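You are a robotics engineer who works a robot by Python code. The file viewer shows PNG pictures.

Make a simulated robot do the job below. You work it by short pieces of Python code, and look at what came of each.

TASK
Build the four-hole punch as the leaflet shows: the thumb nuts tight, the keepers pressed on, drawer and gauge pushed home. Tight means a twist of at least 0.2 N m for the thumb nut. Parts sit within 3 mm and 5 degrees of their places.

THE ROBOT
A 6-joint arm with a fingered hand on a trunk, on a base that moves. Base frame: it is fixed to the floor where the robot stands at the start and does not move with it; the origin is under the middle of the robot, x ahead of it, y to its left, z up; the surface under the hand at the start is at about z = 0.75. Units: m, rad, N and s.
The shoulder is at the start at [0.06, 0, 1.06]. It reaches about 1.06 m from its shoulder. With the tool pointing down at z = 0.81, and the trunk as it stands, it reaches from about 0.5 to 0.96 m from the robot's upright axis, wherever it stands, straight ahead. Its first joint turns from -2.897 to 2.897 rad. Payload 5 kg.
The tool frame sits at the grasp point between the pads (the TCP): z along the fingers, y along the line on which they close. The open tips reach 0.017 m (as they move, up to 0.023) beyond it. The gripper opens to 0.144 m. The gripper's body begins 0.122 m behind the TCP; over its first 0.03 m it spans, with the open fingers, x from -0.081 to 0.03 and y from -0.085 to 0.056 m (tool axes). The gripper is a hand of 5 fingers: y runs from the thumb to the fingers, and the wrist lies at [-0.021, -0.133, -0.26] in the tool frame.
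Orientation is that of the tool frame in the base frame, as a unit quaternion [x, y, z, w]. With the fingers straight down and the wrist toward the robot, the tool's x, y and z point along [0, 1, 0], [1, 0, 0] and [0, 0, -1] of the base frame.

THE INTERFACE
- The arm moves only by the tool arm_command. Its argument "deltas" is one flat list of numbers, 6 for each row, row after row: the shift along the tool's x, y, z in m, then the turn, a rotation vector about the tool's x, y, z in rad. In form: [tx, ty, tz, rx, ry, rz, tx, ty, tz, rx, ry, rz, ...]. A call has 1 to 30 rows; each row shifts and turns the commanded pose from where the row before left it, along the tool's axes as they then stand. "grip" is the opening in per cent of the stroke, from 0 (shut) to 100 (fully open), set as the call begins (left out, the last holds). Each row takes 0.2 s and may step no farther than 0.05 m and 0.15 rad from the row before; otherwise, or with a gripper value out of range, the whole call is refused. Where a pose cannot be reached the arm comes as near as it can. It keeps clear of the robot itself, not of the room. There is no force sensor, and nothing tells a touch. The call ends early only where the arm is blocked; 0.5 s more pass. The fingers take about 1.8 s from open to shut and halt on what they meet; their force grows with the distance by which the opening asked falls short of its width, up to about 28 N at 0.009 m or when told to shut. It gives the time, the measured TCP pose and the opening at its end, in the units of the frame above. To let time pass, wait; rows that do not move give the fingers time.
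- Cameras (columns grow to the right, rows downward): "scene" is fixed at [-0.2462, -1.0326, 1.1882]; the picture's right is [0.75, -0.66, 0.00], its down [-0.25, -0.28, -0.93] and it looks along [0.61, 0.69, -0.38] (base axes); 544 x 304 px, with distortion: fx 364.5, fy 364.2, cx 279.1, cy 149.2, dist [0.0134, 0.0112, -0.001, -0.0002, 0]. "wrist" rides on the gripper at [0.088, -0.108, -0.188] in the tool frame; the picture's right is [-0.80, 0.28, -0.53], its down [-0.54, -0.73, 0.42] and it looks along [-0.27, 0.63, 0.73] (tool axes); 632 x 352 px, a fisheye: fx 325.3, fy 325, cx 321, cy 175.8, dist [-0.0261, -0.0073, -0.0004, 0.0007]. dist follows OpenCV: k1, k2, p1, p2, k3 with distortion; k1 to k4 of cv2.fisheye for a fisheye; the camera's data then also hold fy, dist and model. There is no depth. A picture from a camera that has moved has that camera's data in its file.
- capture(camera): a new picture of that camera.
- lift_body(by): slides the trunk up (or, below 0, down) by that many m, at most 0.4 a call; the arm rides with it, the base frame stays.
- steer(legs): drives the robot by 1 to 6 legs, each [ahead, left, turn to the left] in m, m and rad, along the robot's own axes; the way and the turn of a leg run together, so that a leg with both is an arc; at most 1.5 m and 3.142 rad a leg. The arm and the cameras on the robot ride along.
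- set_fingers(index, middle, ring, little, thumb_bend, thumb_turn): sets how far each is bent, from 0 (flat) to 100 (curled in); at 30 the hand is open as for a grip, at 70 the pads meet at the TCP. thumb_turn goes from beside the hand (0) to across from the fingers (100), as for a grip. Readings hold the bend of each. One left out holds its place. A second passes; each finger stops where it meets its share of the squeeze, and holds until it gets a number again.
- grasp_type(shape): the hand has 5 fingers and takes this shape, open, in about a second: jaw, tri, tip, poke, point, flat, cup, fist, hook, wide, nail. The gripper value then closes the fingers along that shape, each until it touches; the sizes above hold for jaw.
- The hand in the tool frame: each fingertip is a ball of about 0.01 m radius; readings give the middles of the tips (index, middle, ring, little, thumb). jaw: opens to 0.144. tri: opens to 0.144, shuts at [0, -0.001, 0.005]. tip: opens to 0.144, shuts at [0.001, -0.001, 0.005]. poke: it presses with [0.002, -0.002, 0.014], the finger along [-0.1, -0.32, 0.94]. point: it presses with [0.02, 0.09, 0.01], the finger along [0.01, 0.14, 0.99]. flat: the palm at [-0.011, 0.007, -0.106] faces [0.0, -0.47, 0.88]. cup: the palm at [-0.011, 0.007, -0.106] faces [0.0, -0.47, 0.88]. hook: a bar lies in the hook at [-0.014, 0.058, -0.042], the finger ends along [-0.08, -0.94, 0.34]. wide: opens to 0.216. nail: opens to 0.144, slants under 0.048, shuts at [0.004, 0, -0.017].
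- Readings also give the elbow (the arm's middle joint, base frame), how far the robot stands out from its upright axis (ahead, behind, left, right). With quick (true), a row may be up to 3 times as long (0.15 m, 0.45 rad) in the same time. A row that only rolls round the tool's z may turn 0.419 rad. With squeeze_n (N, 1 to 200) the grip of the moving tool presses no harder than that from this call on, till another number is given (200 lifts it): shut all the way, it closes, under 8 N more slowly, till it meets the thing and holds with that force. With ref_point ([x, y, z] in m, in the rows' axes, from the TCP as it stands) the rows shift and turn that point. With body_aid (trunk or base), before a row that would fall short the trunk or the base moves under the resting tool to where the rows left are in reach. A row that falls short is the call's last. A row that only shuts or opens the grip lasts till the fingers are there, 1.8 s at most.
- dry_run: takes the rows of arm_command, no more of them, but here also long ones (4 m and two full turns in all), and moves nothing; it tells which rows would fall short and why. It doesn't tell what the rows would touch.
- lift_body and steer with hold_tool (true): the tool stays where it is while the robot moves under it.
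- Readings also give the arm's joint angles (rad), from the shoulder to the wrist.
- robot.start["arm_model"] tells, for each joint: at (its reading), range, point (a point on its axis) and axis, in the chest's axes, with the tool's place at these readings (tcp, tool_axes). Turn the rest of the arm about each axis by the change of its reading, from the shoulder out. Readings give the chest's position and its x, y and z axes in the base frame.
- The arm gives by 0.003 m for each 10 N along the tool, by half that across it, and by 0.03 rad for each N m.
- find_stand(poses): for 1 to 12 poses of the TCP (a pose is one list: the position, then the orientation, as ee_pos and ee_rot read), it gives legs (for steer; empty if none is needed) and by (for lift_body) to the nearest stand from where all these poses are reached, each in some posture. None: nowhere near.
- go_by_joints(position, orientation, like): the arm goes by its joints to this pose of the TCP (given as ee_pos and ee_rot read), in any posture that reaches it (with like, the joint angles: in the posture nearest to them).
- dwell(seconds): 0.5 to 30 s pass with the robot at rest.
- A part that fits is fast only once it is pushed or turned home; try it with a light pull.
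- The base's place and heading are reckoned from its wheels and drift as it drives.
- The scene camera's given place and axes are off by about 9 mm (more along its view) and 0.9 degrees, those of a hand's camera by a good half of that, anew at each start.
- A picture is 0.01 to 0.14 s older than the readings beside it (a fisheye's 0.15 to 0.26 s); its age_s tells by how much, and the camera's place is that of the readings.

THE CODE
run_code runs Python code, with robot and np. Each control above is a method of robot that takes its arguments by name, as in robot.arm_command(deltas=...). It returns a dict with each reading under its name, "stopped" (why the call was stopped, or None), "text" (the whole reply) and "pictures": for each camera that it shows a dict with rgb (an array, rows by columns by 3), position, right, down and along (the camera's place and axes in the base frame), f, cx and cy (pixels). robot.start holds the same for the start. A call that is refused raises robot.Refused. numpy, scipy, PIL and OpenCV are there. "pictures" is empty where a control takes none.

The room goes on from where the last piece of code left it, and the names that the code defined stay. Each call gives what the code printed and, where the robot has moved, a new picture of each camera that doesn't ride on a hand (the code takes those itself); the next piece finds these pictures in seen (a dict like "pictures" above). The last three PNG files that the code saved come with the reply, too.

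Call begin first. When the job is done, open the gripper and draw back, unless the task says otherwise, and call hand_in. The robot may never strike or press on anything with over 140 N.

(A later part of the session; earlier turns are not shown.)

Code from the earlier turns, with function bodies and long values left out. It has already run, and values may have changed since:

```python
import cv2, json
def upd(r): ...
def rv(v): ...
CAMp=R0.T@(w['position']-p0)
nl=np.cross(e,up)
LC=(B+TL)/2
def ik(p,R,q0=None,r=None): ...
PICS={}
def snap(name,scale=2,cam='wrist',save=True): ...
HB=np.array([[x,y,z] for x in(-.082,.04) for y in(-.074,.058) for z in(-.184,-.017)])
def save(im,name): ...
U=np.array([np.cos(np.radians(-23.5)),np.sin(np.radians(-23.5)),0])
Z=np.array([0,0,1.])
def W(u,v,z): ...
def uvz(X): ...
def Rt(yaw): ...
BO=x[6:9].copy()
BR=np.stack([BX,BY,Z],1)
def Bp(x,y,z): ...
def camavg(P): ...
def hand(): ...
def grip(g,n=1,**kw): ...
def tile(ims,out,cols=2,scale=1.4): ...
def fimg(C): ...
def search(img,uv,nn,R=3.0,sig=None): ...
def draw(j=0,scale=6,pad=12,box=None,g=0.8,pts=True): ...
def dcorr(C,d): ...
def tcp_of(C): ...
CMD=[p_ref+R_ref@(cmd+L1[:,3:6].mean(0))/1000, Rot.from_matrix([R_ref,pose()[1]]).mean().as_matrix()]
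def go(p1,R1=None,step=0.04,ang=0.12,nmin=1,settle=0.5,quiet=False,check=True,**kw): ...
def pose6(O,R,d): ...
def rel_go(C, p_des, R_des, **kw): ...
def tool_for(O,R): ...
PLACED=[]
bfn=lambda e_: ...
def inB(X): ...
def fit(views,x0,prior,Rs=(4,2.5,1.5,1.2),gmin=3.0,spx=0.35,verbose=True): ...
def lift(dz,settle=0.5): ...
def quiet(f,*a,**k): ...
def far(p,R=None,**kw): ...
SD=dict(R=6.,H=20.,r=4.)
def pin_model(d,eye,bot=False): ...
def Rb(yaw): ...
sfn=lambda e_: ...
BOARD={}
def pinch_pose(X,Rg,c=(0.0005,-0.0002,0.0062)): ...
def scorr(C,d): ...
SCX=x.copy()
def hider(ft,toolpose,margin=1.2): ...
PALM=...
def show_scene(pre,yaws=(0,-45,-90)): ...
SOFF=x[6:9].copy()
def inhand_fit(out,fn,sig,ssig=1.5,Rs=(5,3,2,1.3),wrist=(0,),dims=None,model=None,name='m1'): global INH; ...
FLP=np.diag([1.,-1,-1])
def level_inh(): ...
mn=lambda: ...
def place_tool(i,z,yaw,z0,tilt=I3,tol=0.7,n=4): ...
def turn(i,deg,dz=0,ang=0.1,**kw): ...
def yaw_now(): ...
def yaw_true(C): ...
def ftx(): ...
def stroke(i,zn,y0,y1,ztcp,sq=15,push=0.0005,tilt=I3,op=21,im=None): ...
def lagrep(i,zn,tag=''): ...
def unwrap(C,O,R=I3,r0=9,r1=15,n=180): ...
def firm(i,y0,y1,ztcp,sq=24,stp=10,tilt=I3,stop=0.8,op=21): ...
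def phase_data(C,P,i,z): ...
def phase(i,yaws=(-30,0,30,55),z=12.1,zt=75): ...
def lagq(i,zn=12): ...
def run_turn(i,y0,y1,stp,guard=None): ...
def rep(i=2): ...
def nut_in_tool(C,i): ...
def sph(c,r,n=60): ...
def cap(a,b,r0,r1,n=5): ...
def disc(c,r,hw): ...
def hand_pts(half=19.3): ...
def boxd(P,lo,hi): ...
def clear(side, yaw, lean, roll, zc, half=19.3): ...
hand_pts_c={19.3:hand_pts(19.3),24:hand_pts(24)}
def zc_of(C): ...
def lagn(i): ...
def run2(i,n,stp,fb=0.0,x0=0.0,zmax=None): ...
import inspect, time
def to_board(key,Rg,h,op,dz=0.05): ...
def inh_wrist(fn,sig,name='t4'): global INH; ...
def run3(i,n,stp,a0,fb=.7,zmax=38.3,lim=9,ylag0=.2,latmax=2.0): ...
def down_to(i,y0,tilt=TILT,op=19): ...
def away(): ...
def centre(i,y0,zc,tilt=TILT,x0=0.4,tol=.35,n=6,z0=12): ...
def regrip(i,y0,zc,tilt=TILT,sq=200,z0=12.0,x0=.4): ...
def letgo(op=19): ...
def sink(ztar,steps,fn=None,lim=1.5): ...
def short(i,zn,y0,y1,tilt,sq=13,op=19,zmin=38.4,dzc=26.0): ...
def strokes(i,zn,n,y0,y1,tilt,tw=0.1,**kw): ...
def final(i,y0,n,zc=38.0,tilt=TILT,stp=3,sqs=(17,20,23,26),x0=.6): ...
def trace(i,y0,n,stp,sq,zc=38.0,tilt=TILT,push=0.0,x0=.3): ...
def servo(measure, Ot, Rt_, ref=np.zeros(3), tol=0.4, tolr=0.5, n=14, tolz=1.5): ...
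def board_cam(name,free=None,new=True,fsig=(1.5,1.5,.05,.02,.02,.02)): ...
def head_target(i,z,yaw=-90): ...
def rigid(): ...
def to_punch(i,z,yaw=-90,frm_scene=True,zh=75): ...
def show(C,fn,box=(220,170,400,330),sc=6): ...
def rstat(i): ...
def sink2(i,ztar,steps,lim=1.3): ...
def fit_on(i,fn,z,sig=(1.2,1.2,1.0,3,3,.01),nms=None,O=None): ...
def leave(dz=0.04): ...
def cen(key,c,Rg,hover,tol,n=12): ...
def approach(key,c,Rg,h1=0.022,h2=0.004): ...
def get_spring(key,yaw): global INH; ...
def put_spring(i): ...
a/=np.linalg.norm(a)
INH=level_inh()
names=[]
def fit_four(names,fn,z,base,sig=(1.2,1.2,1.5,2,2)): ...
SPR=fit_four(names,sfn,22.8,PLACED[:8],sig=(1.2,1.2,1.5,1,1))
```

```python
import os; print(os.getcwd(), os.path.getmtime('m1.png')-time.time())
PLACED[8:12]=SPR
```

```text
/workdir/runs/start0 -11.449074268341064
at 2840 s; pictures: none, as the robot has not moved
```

View /workdir/runs/start0/m1.png

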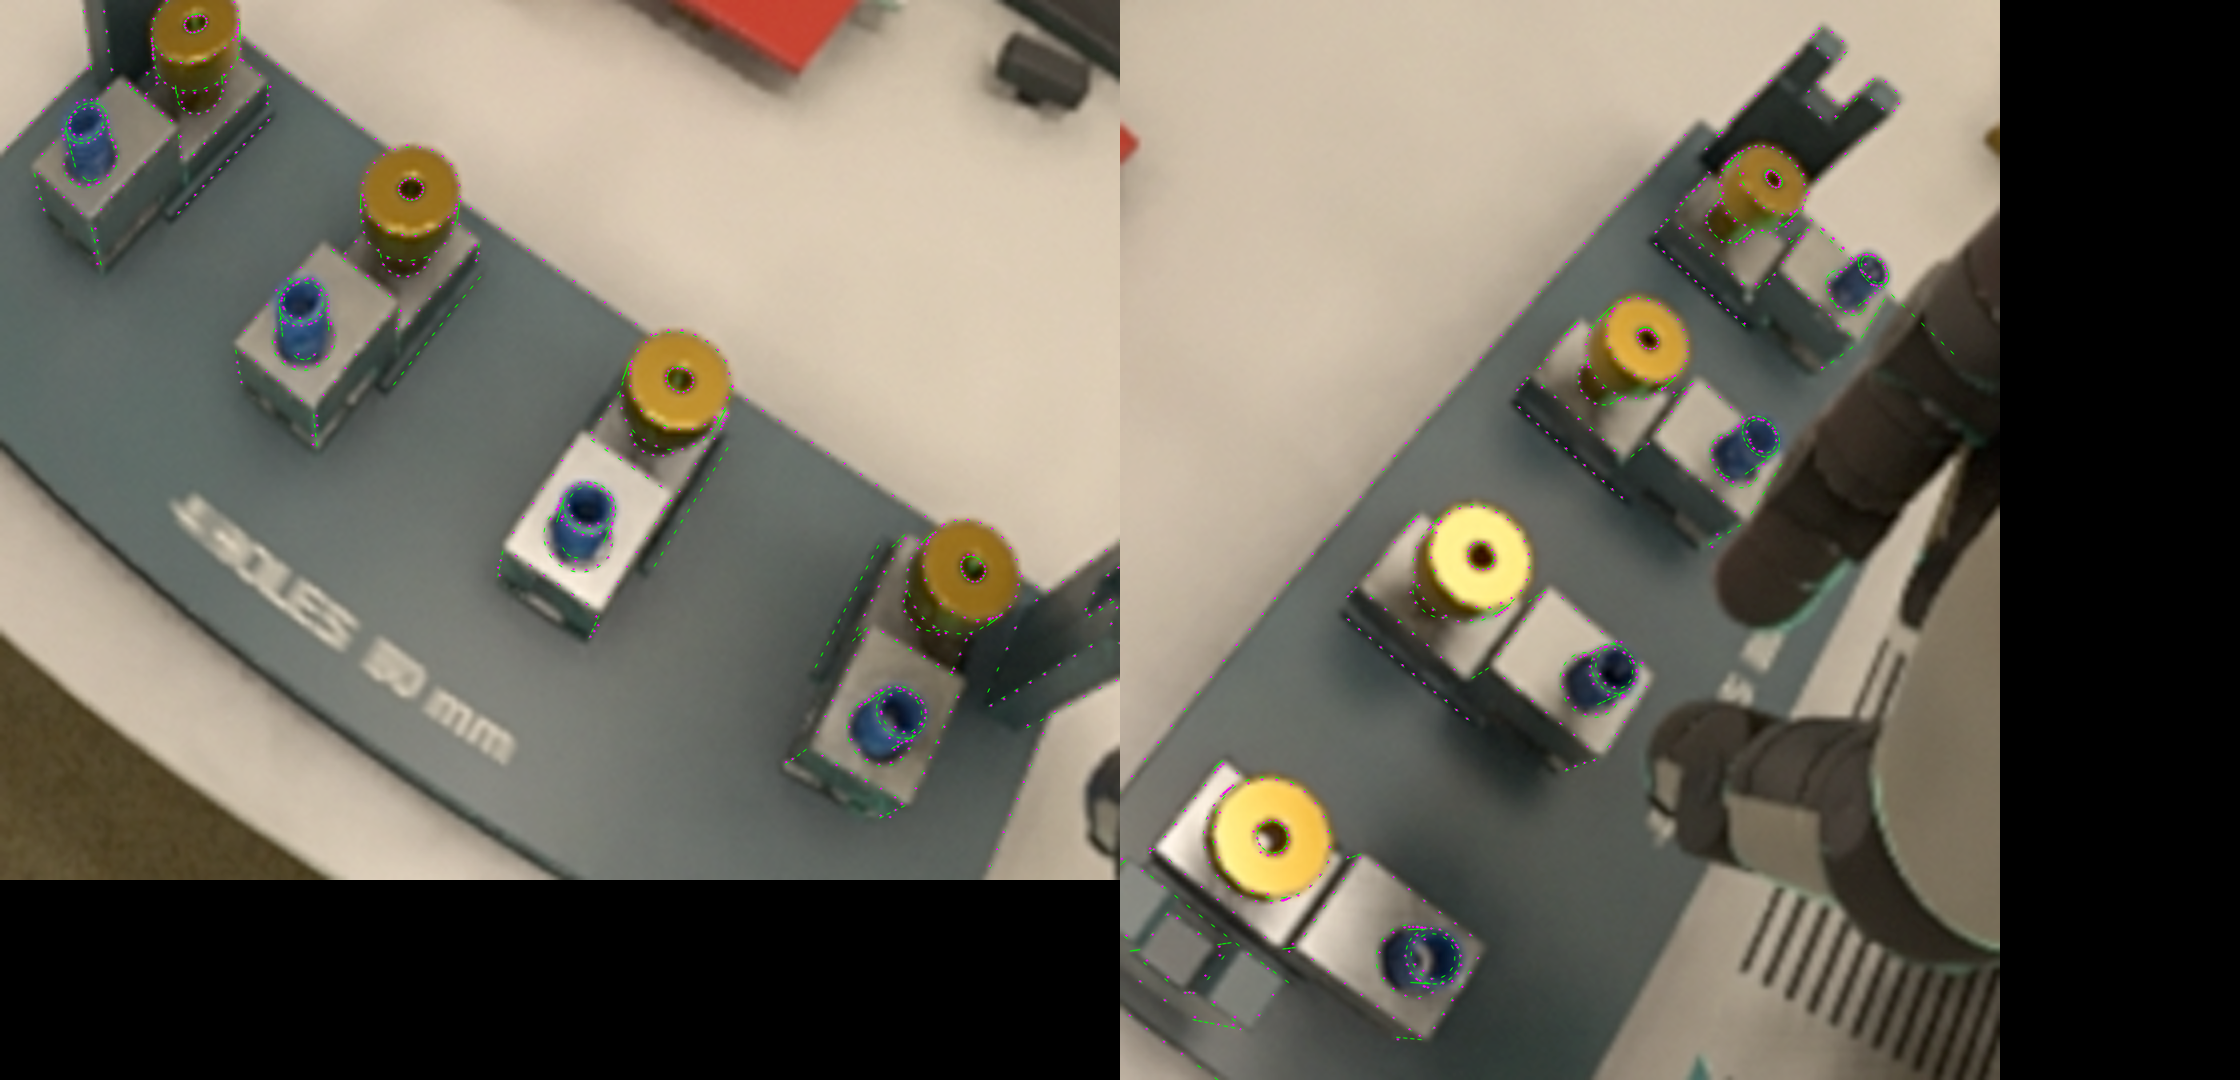

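```python
print(np.round([uvz(c) for c in LC],3) if np.ndim(LC)>1 else uvz(LC), nl, uvz(nl)); print(HB.shape, HB.min(0), HB.max(0))
LC0=np.array(LC).reshape(-1,3)[0]; n_=nl*np.sign(nl@(W(0,0,1)-LC0))
for key in ('P0','P3'):
  for yw in (0,-30,-45,-60,-75,-90):
    R=Rt(yw); p=BOARD[key][0]-R@np.array([0,0,-.0015]); Hh=p+hand_pts_c[19.3]@R.T/1000; cam_=p+R@CAMp; Hb=p+HB@R.T
    q,e_,j=ik(p,R)[:3] if False else (None,None,None)
    oth=[BOARD[k][0] for k in BOARD if k!=key]; dmin=min(np.min(np.hypot(np.maximum(np.hypot(*(Hh-o)[:,:2].T)-.008,0),np.maximum(Hh[:,2]-o[2],0))) for o in oth)
    print(key,yw,'fingers',round(((Hh-LC0)@n_).min()*1000),'cam',round((cam_-LC0)@n_*1000),'body',round(((Hb-LC0)@n_).min()*1000),'other pins',round(dmin*1000))
```

```text
[ 0.66 -0.46  0.88] [-0.84  0.23  0.49] [-0.86 -0.12  0.49]
(8, 3) [-0.08 -0.07 -0.18] [ 0.04  0.06 -0.02]
P0 0 fingers 25 cam 234 body 13 other pins 39
P0 -30 fingers 28 cam 179 body 7 other pins 27
P0 -45 fingers 34 cam 147 body 10 other pins 23
P0 -60 fingers 40 cam 116 body 17 other pins 19
P0 -75 fingers 46 cam 88 body 27 other pins 14
P0 -90 fingers 45 cam 64 body 25 other pins 14
P3 0 fingers 49 cam 258 body 37 other pins 45
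P3 -30 fingers 52 cam 202 body 30 other pins 35
P3 -45 fingers 57 cam 171 body 33 other pins 26
P3 -60 fingers 64 cam 140 body 40 other pins 19
P3 -75 fingers 70 cam 111 body 51 other pins 17
P3 -90 fingers 69 cam 87 body 48 other pins 17
at 2840 s; pictures: none, as the robot has not moved
```

```python
def to_board(key,Rg,h,op,dz=0.05):
    far(W(0.38,-0.2,0.95),Rg,quiet=True); grip(op)
    O=BOARD[key][0]; pg,_=pinch_pose(O+Z*h,Rg)
    far(np.r_[pg[:2],0.91]-U*0.02,Rg,quiet=True); far(pg+Z*dz,Rg,quiet=True)
def get_pin(key,yaw,sq=12):
    global INH
    to_board(key,Rt(yaw),-0.008,15,dz=0.03)
    INH=approach(key,(0.3,-0.3,-1.8),Rt(yaw),h1=0.022,h2=0.005); im0=draw(0,8,box=(260,200,370,310))
    grip(0,squeeze_n=sq); upd(robot.dwell(seconds=.5)); hand()
    C,O2,R2=board_cam('t3',key,fsig=(1,1,.1,1,1,.02)); p,R=tcp_of(C); a=R.T@(O2-p); print('after',(a*1000).round(2),(R.T@R2)[:,2]); im1=draw(0,8,box=(260,200,370,310)); tile([im0,im1],'m1',scale=.8)
    INH=(a,INH[1])
far(Bp(0,-60,170),Rb(-60),quiet=True); get_pin('P0',-68)
```

```text
go err [-2.8 -1.1  3.2] [-0.12 -0.11  0.24]
go err [3.6 0.7 0.9] [-0.   -0.11  0.12]
go err [-4.6 -0.3 -1. ] [ 0.    0.11 -0.33]
d [ 2.22  0.82 -5.65] [-0.01 -0.06  0.28]
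d [-1.02 -0.48  0.33] [ 0.02 -0.03  0.32]
d [-0.34 -0.27  1.13] [ 0.05 -0.03  0.33]
d [-0.13 -0.44  0.12] [ 0.05 -0.06  0.3 ]
d [-0.62 -0.52 -1.12] [ 0.04 -0.03  0.3 ]
d [-0.39 -0.38  0.45] [ 0.02 -0.05  0.28]
d [ 1.88  1.8  -1.42] [ 0.01 -0.06  0.29]
d [-0.62 -1.4   3.15] [ 0.02 -0.06  0.34]
d [-0.74 -0.55 -1.46] [ 0.   -0.06  0.33]
d [-0.2   0.08 -0.49] [ 0.01 -0.06  0.33]
fit n [25] med|r| [0.29]
cam [-0.26  0.34  0.16 -0.    0.   -0.01] [0.6  0.74 0.94] obj [-2.97 -0.08  0.  ]
before [ 0.41 -0.14 -1.64]
tip 0.0126 [67.0, 98.0, 100.0, 100.0, 66.0, 100.0] [[0.4, 15.4, 5.7], [-11.7, -5.3, -77.3], [-34.9, -8.5, -88.2], [-51.2, -10.0, -96.4], [-0.4, -18.1, 2.8]]
fit n [14] med|r| [0.11]
cam [ 1.12 -0.98  0.24 -0.   -0.01  0.  ] [0.62 0.74 0.98] obj [-0.51  0.31 -0.  ]
after [ 1.5  -1.9  -1.55] [ 0.01  0.01 -1.  ]
at 2865 s; pictures: scene, m1.png
```

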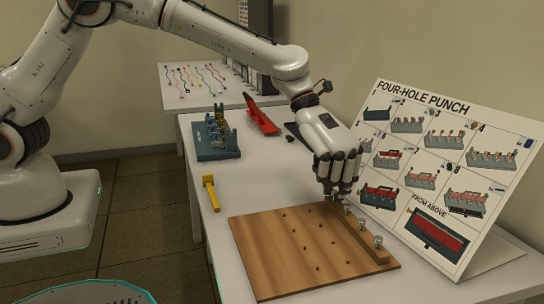

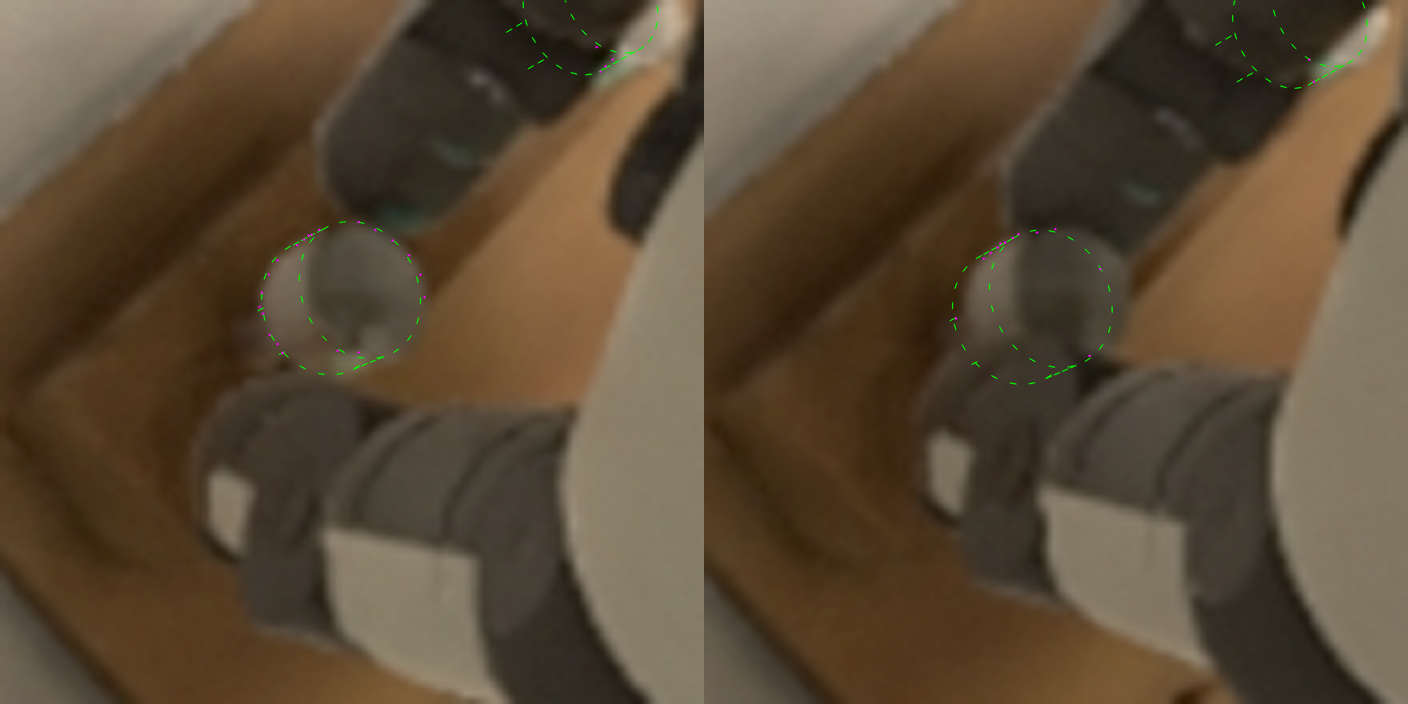

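```python
INH=(np.array([0.0,-0.8,-1.6])/1000,INH[1]); del BOARD['P0']
lift(0.012); hand(); lift(0.02); leave(0.03)
far(CMD[0]+Z*0.04-U*0.06,quiet=True); far(W(0.34,-0.6,0.98),Rt(-30),quiet=True)
out=show_scene('s3',yaws=(-90,-45,0))
tile([cv2.resize(P['rgb'][150:270,190:290],None,fx=6,fy=6,interpolation=cv2.INTER_CUBIC) for P,Q in out]+[cv2.resize(Q['rgb'][200:310,260:370],None,fx=6,fy=6,interpolation=cv2.INTER_CUBIC) for P,Q in out],'m1',cols=3,scale=1)
```

```text
tip 0.0112 [66.0, 100.0, 100.0, 100.0, 66.0, 100.0] [[2.5, 14.5, 5.3], [-11.9, -3.9, -81.6], [-36.7, -6.7, -91.1], [-52.9, -9.4, -99.0], [-0.4, -18.1, 2.8]]
go err [ 0.6 -2.8 -4.1] [ 0.04 -0.11 -0.03]
go err [-0.8  3.3 -0.2] [0.14 0.07 0.01]
at 2882 s; pictures: scene, m1.png
```

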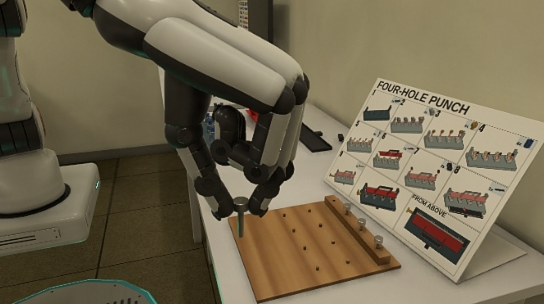

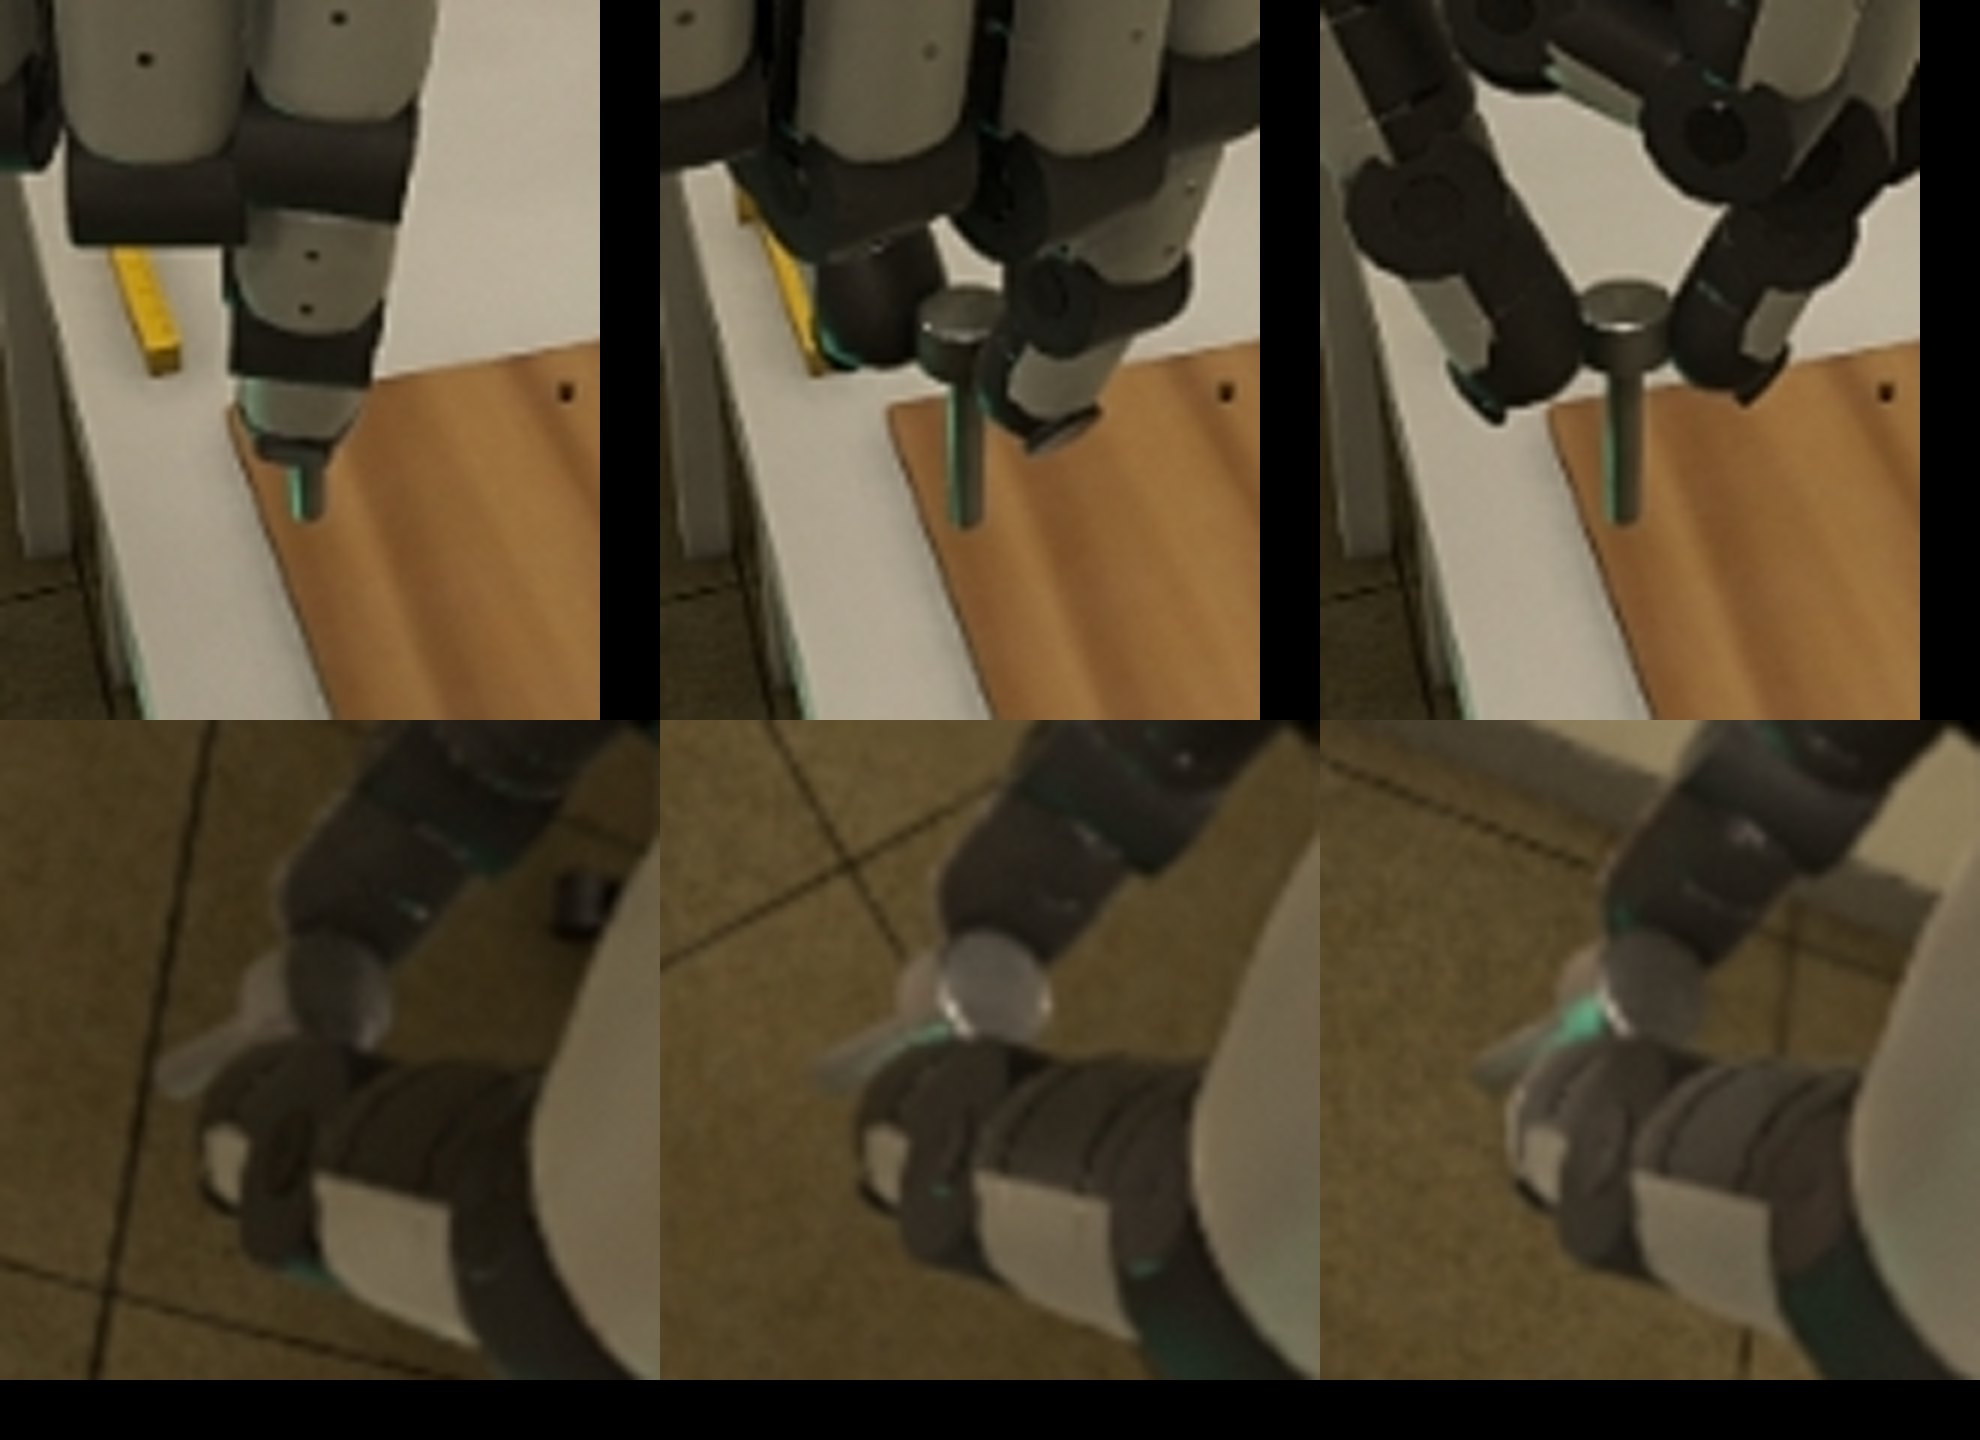

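```python
PD2=dict(R=7.9,hh=8.3,r=2.9,L=40.0)
x=inhand_fit(out,None,[1,1,1,2,2,.01],wrist=(0,1,2),dims=PD2,model=lambda d,e_:pin_model(d,e_,True),name='m2')
PD2=dict(zip(PD2,x[-4:])); pfn2=lambda e_:pin_model(PD2,e_,True); print('tip in tool',(INH[0]-INH[1][:,2]*PD2['L']/1000)*1000)
far(W(0.34,-0.6,0.98),Rt(-30),quiet=True)
```

```text
fit n [8, 19, 38, 37, 27, 33] med|r| [0.36, 0.2, 0.13, 0.34, 0.41, 0.62]
in tool [ 0.97 -0.78 -2.13] axis [-0.03  0.02 -1.  ] sd [0.28 0.32 0.58 0.25 0.28 0.01] scene off [-0.53  1.17  1.19]
{'R': (7.74, 0.06), 'hh': (8.61, 0.21), 'r': (2.34, 0.08), 'L': (40.88, 0.29)}
tip in tool [ 2.01 -1.72 38.73]
go err [ 4.4  0.2 -0.7] [ 0.15  0.29 -0.25]
at 2884 s; pictures: scene
```

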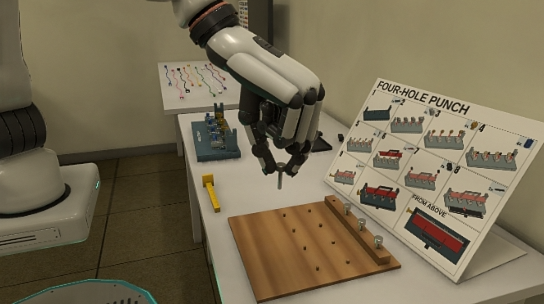

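View /workdir/runs/start0/m2.png

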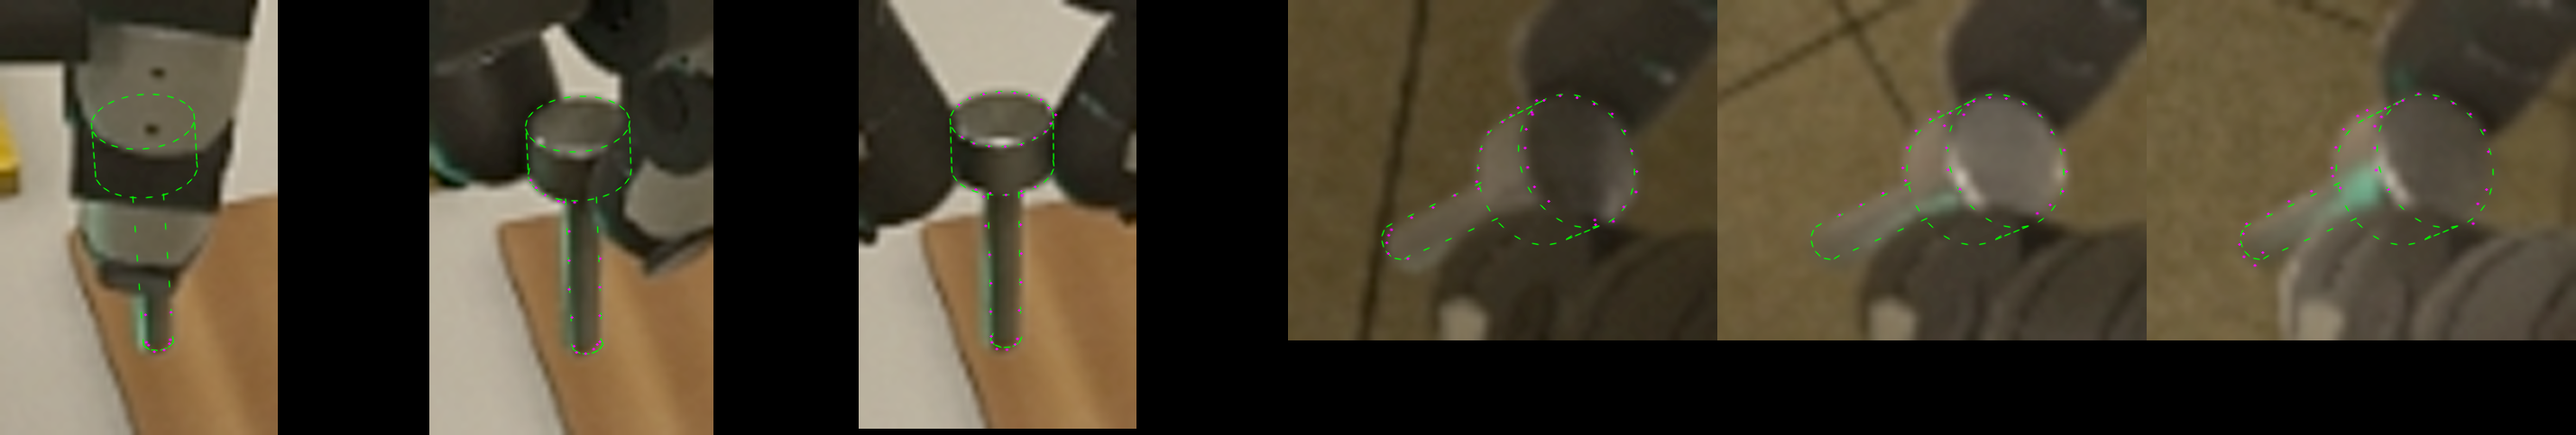

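```python
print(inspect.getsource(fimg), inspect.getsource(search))
far(W(0.45,-0.27,0.90),Rt(-60),quiet=True); Qw=snap('pw',save=False); far(W(0.45,-0.27,0.90),Rt(-10),quiet=True); Qw2=snap('pw2',save=False)
tile([cv2.resize(Q['rgb'][200:310,260:370],None,fx=8,fy=8,interpolation=cv2.INTER_CUBIC) for Q in (Qw,Qw2)],'m1',scale=1)
```

```text
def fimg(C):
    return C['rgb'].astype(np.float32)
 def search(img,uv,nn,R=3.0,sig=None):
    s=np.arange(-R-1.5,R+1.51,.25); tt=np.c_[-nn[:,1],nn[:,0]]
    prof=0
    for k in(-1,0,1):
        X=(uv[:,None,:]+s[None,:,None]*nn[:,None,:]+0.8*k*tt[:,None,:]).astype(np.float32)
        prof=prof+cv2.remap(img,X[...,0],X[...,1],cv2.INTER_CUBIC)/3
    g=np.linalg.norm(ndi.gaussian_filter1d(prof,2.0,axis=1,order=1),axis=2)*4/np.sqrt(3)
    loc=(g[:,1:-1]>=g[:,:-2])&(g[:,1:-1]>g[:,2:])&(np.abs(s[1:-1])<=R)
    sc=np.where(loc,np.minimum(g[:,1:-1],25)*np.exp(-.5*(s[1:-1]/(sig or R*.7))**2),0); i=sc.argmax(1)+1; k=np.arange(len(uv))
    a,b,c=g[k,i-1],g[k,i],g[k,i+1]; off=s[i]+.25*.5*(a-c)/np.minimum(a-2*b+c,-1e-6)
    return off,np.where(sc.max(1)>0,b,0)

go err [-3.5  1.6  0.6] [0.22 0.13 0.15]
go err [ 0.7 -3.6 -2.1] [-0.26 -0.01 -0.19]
at 2891 s; pictures: scene, m1.png
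```

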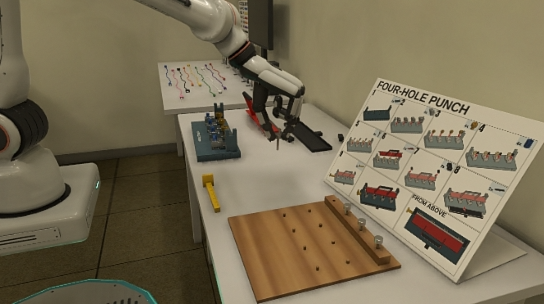

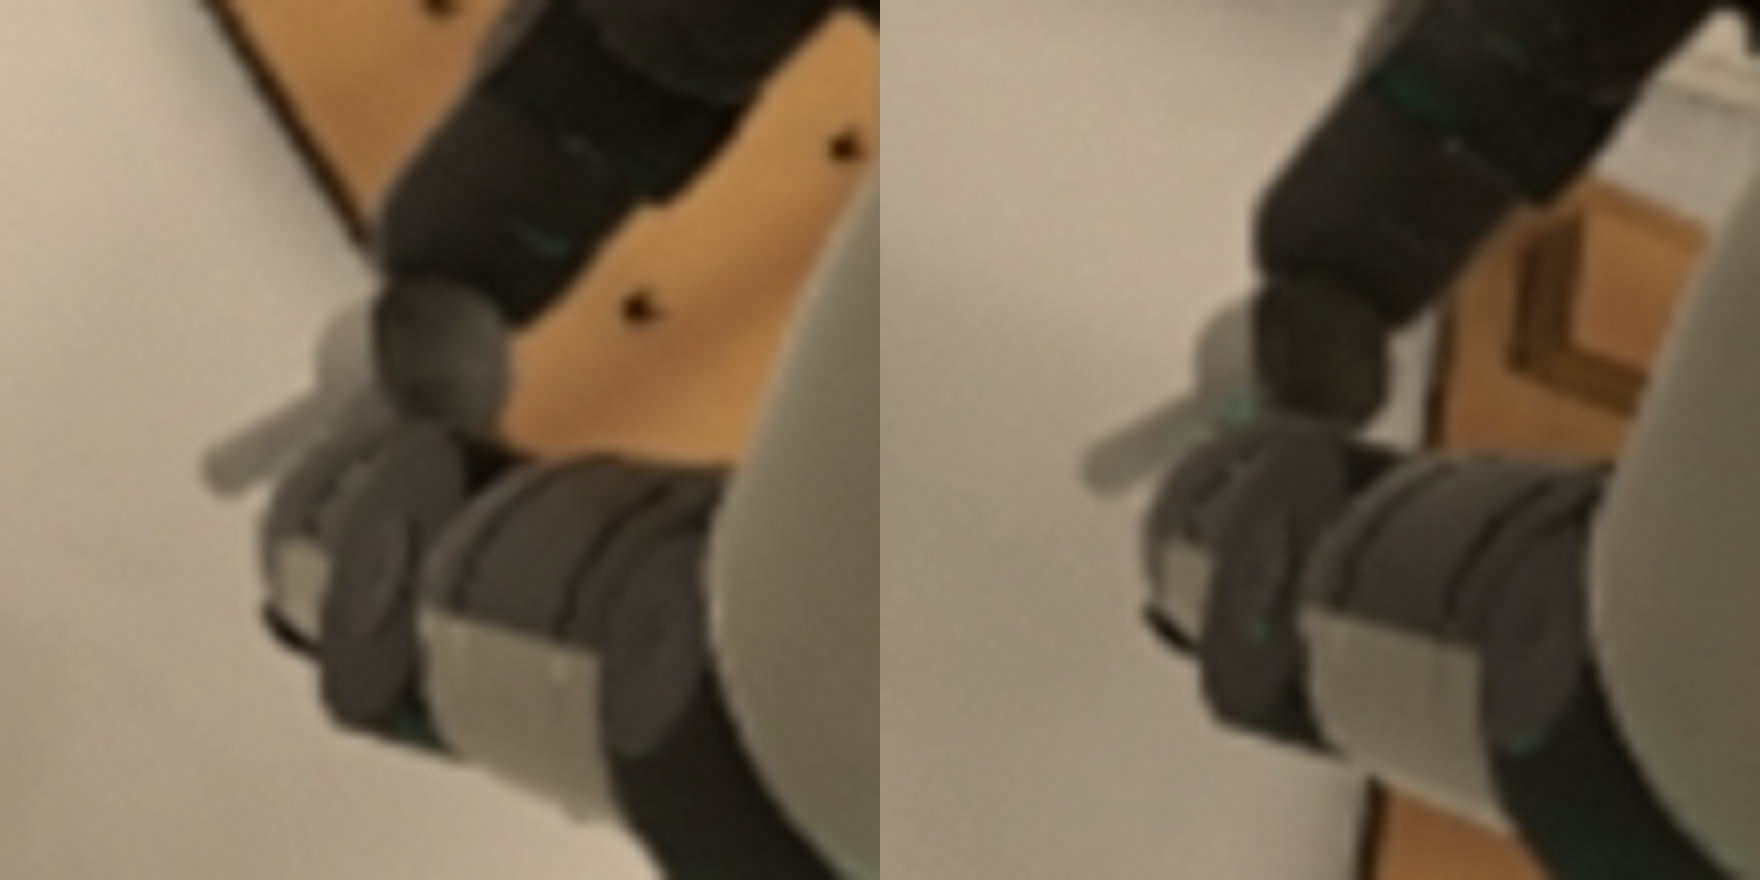

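```python
def red(P):
    Q=dict(P); Q['rgb']=np.repeat(P['rgb'][...,:1],3,2); return Q
def pin_fit(out,Qs,dims=None,sig=(1,1,1,2,2,.01),ssig=1.0):
    global INH
    views=[]; nd=len(dims) if dims else 0; dk=list(dims) if dims else []; I0=INH; v_pose={}
    def F(x): return (lambda e_:pin_model({**PD2,**dict(zip(dk,x[9+6*len(out):]))},e_,True))
    for j,(P,Q) in enumerate(out):
        P=red(P)
        def v(x,j=j,P=P):
            p,R=P['tp']; d=x[9+6*j:15+6*j]; p=p+(x[6:9]+d[:3])/1000; R=rv(np.radians(d[3:]))@R; v_pose[j]=(p,R)
            return scorr(P,SCX),[(*pose6(p+R@I0[0],R@I0[1],x[:6]),F(x))],None
        v.hide=hider(P['rd']['fingertips'],lambda C,j=j:v_pose[j],1.5); views.append(v)
    for Q in Qs:
        C=camavg(red(Q)); p,R=tcp_of(C)
        def v(x,C=C,p=p,R=R): return C,[(*pose6(p+R@I0[0],R@I0[1],x[:6]),F(x))],PALM
        v.hide=hider(Q['rd']['fingertips'],tcp_of); views.append(v)
    sg=np.r_[sig,[ssig]*3,np.tile([.8,.8,.8,.1,.1,.1],len(out)),[2]*nd]; x0=np.r_[np.zeros(9+6*len(out)),[dims[k] for k in dk]]; x0[6:9]=SOFF
    x,sd=fit(views,x0,lambda x:(x-x0)/sg,Rs=(4,2.5,1.8,1.3)); INH=pose6(*I0,x[:6])
    if dims: PD2.update(zip(dk,x[-nd:])); print({k:(round(float(a),2),round(float(b),2)) for k,a,b in zip(dk,x[-nd:],sd[-nd:])})
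    print('in tool',(INH[0]*1000).round(2),'axis %.4f %.4f'%tuple(INH[1][:2,2]),'sd',sd[:6].round(2),'scene off',x[6:9].round(2),'tip',(INH[0]-INH[1][:,2]*PD2['L']/1000)*1000)
    tile([draw(j,7,pad=10) for j in range(len(views))],'m2',cols=len(views),scale=.95); return x
PD2['r']=2.9; x=pin_fit(out,[Qw,Qw2],dims=dict(PD2)); print(SOFF)
```

```text
fit n [8, 18, 39, 39, 35] med|r| [0.18, 0.14, 0.25, 0.24, 0.19]
{'R': (7.57, 0.06), 'hh': (9.14, 0.21), 'r': (2.5, 0.07), 'L': (40.43, 0.24)}
in tool [ 1.79 -0.26 -2.16] axis 0.0015 0.0441 sd [0.27 0.31 0.52 0.23 0.22 0.01] scene off [-0.79  0.99  1.12] tip [ 1.73 -2.05 38.23]
[-0.7   1.42  1.88]
at 2891 s; pictures: m2.png
```

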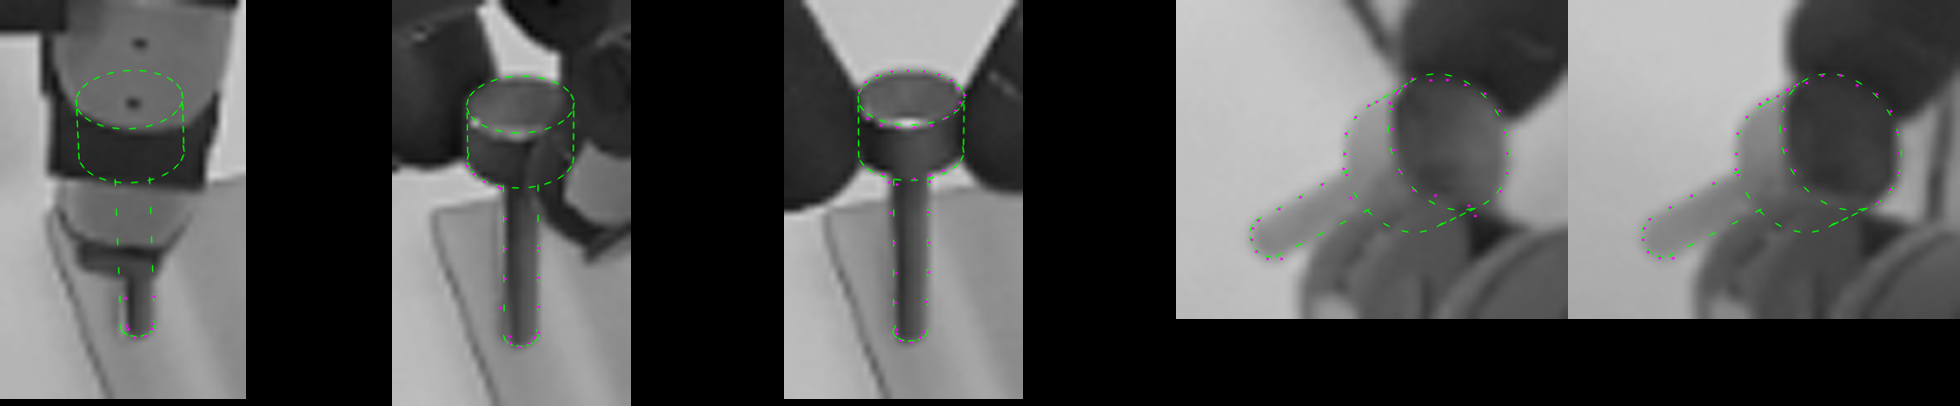

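```python
INH=level_inh(); LP=PD2['L']
def pin_target(i,ztip,xy=(0,0),yaw=-75): return PLACED[i][0]+BR@np.array([xy[0],xy[1],ztip+LP])/1000,Rb(yaw)@FLP
def spring_off(i): O,R,_=PLACED[8+i]; return (inB(O+R[:,2]*SD['H']/1000)-inB(PLACED[i][0]))[:2]
def pin_over(i,yaw=-75):
    far(W(0.38,-0.2,0.96),Rb(-60),quiet=True); so=spring_off(i)*.7; print('spring off',so)
    p,R=tool_for(*pin_target(i,85,so,yaw)); far(np.r_[p[:2],0.93],R,quiet=True); far(p,R,quiet=True)
    C,O,Rr=rigid(); p,R=tool_for(*pin_target(i,52,so,yaw)); quiet(rel_go,C,p,R,step=.015)
    return servo(rigid,*pin_target(i,45.5,so,yaw),ref=np.array([0,0,-LP]),tol=.45)
C,O,R=pin_over(1); save(show(C,pfn2,box=(240,190,380,330),sc=7),'m1')
```

```text
spring off [0.76 0.26]
go err [-3.5 -3.1 -2. ] [ 0.1  -0.19  0.12]
 servo err [ 0.21 -3.24 -7.22] [-0.3   0.01  0.13]
 servo err [-0.7   0.13  0.03] [ 0.24 -0.21  0.14]
 servo err [ 1.29 -0.32 -0.52] [-0.19 -0.07 -0.38]
 servo err [ 0.67 -0.35 -0.99] [-0.    0.38  0.11]
 servo err [ 0.82 -0.58 -0.51] [-0.08 -0.19  0.11]
 servo err [-1.14 -0.22 -0.35] [-0.09 -0.18  0.14]
go err [3.2 1.4 1. ] [ 0.4   0.03 -0.15]
 servo err [ 0.24 -0.36  0.35] [-0.08 -0.16  0.13]
at 2908 s; pictures: scene, m1.png
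```

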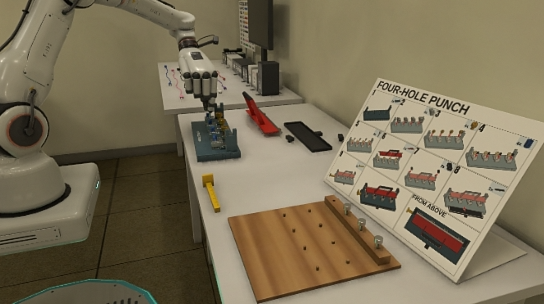

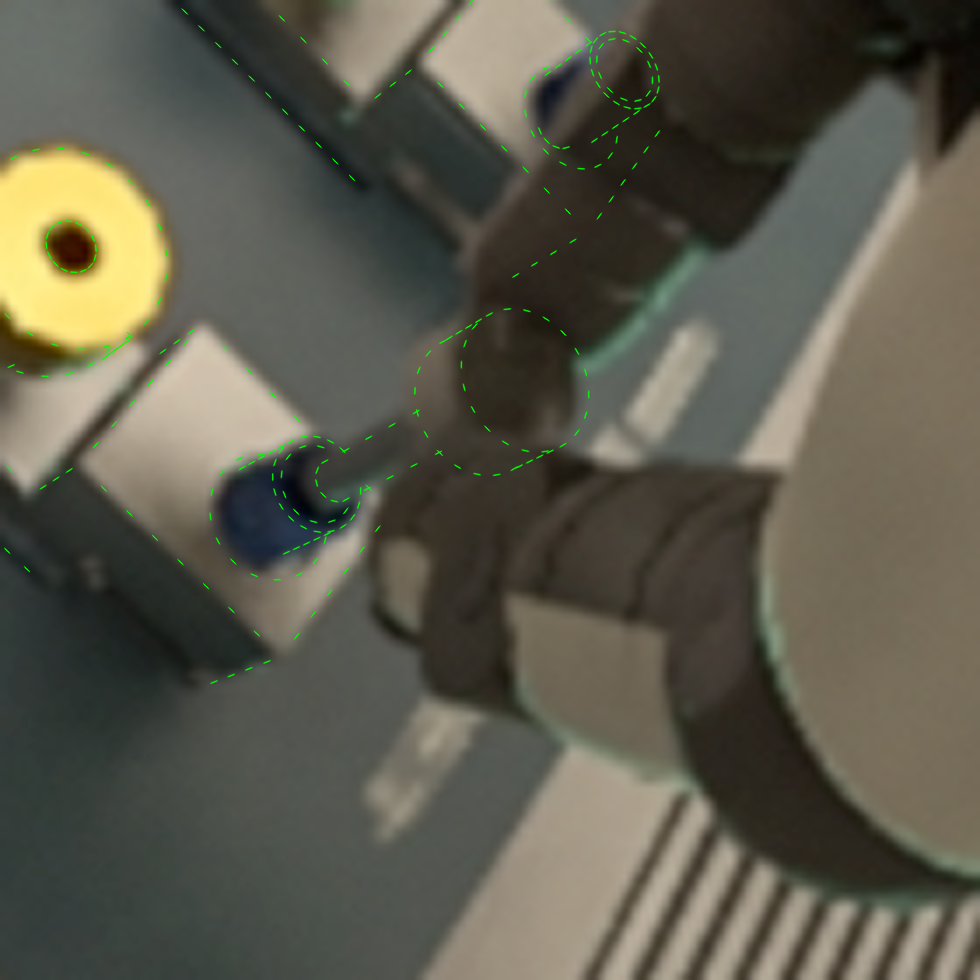

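```python
hand()
for nm in ('t3','s3w-90','s3w-45','s3w0','pw','pw2','tmp'): print(nm,(np.array(PICS[nm]['rd']['fingertips'])[[0,4]]*1000).ravel())
def pin_now(name='tmp',new=True,sig=(1,1,.15,1.5,1.5,.01),update=True):
    global INH
    P=snap(name,save=False) if new else PICS[name]; C0=camavg(P); I0=INH
    def v(x):
        C=dcorr(C0,x[:6]); p,R=tcp_of(C); return C,[(BO,BR,bfn)]+PLACED+[(*pose6(p+R@I0[0],R@I0[1],x[6:]),pfn2)],PALM
    v.hide=hider(P['rd']['fingertips'],tcp_of); sg=np.r_[[1.5]*3,[.12]*3,sig]
    x,sd=quiet(fit,[v],np.zeros(12),lambda x:x/sg,Rs=(3,2,1.5,1.2)); C,objs,_=v(x); p,R=tcp_of(C); O,Rp,_=objs[-1]; I1=(R.T@(O-p),R.T@Rp)
    print('in tool',I1[0]*1000,'axis %.3f %.3f'%tuple(I1[1][:2,2]),'tip',(I1[0]-I1[1][:,2]*LP/1000)*1000,'sd',sd[6:11])
    if update: INH=I1
    return C,O,Rp
C,O,R=pin_now(update=False); im=draw(0,8,box=(260,200,360,300))
tile([im,cv2.resize(PICS['pw']['rgb'][200:300,260:360],None,fx=8,fy=8,interpolation=cv2.INTER_CUBIC)],'m1',scale=1)
```

```text
tip 0.0106 [67.0, 100.0, 100.0, 100.0, 66.0, 100.0] [[1.0, 13.8, 6.5], [-11.8, -2.9, -82.0], [-34.4, -6.3, -92.2], [-52.9, -8.1, -100.1], [0.3, -18.5, 3.5]]
t3 [  0.4  15.4   5.7  -0.4 -18.1   2.8]
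s3w-90 [  2.1  15.    5.9   0.3 -18.3   4. ]
s3w-45 [  1.4  15.4   5.1   0.2 -17.7   4. ]
s3w0 [  1.1  15.    6.2  -0.3 -17.6   3.9]
pw [  1.1  15.6   6.4  -0.4 -18.7   4.4]
pw2 [  1.1  15.6   6.4  -0.7 -16.5   3.2]
tmp [  1.   13.8   6.5   0.3 -18.5   3.5]
in tool [ 2.92 -0.65 -2.15] axis -0.005 0.060 tip [ 3.11 -3.08 38.2 ] sd [0.13 0.19 0.15 0.41 0.33]
at 2908 s; pictures: m1.png
```

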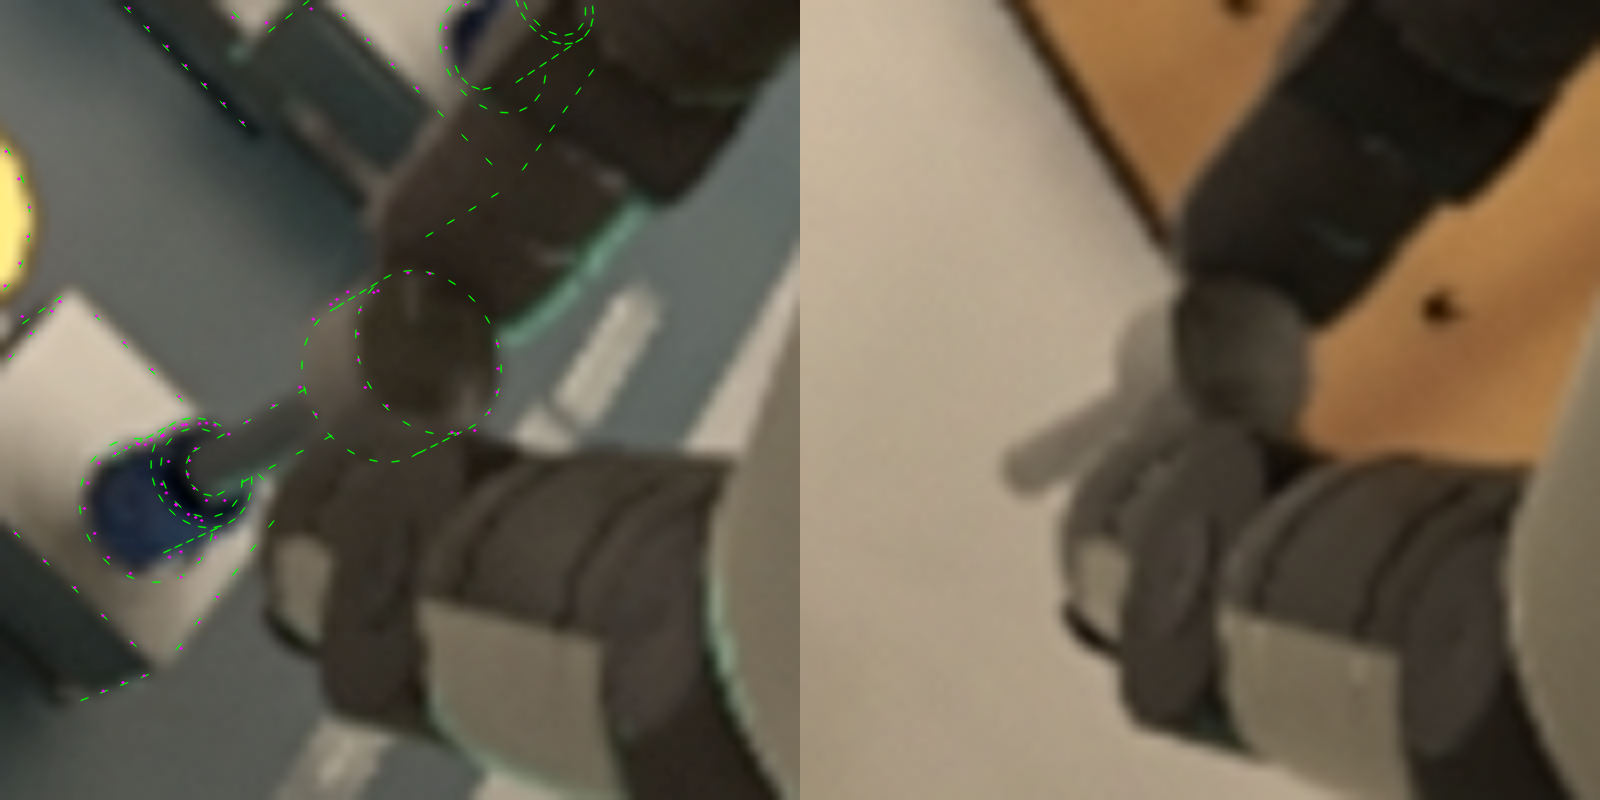

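```python
def tip_of(O,R,i): return inB(O-R[:,2]*LP/1000)-inB(PLACED[i][0])
def pin_go(i,xy,tol=.5,n=4):
    for it in range(n+1):
        C,O,R=quiet(pin_now); t=tip_of(O,R,i); e=np.r_[np.array(xy)-t[:2],0]; print('tip',t,'axis',(BR.T@R[:,2])[:2],'inh',INH[0]*1000)
        if np.hypot(*e[:2])<tol or it==n: return C,t
        d=BR@e/1000*(1 if it==0 else .7)
        if np.linalg.norm(d)<0.0012: go(CMD[0]+Z*0.0015,quiet=True,settle=0); d=d-Z*0.0015
        quiet(go,CMD[0]+d,step=.01,quiet=True)
C,t=pin_go(1,spring_off(1)*.7,tol=.6,n=3)
if np.hypot(*(t[:2]-spring_off(1)*.7))<1.1:
    lag0=(tcp_of(C)[0]-CMD[0])[2]*1000
    lift((36-t[2])/1000); C,O,R=pin_now(); print(tip_of(O,R,1),(tcp_of(C)[0]-CMD[0])[2]*1000-lag0)
save(draw(0,8,box=(260,200,360,300)),'m1')
```

```text
tip [ 1.53  1.85 45.15] axis [ 0.   -0.02] inh [ 2.93 -0.58 -2.15]
tip [ 1.04 -0.02 45.08] axis [-0.   -0.02] inh [ 2.93 -0.68 -2.16]
in tool [ 2.88 -0.7  -2.15] axis -0.016 0.064 tip [ 3.53 -3.28 38.19] sd [0.12 0.2  0.15 0.98 0.74]
[ 1.01  0.31 35.53] -0.46435800314015285
at 2911 s; pictures: scene, m1.png
```

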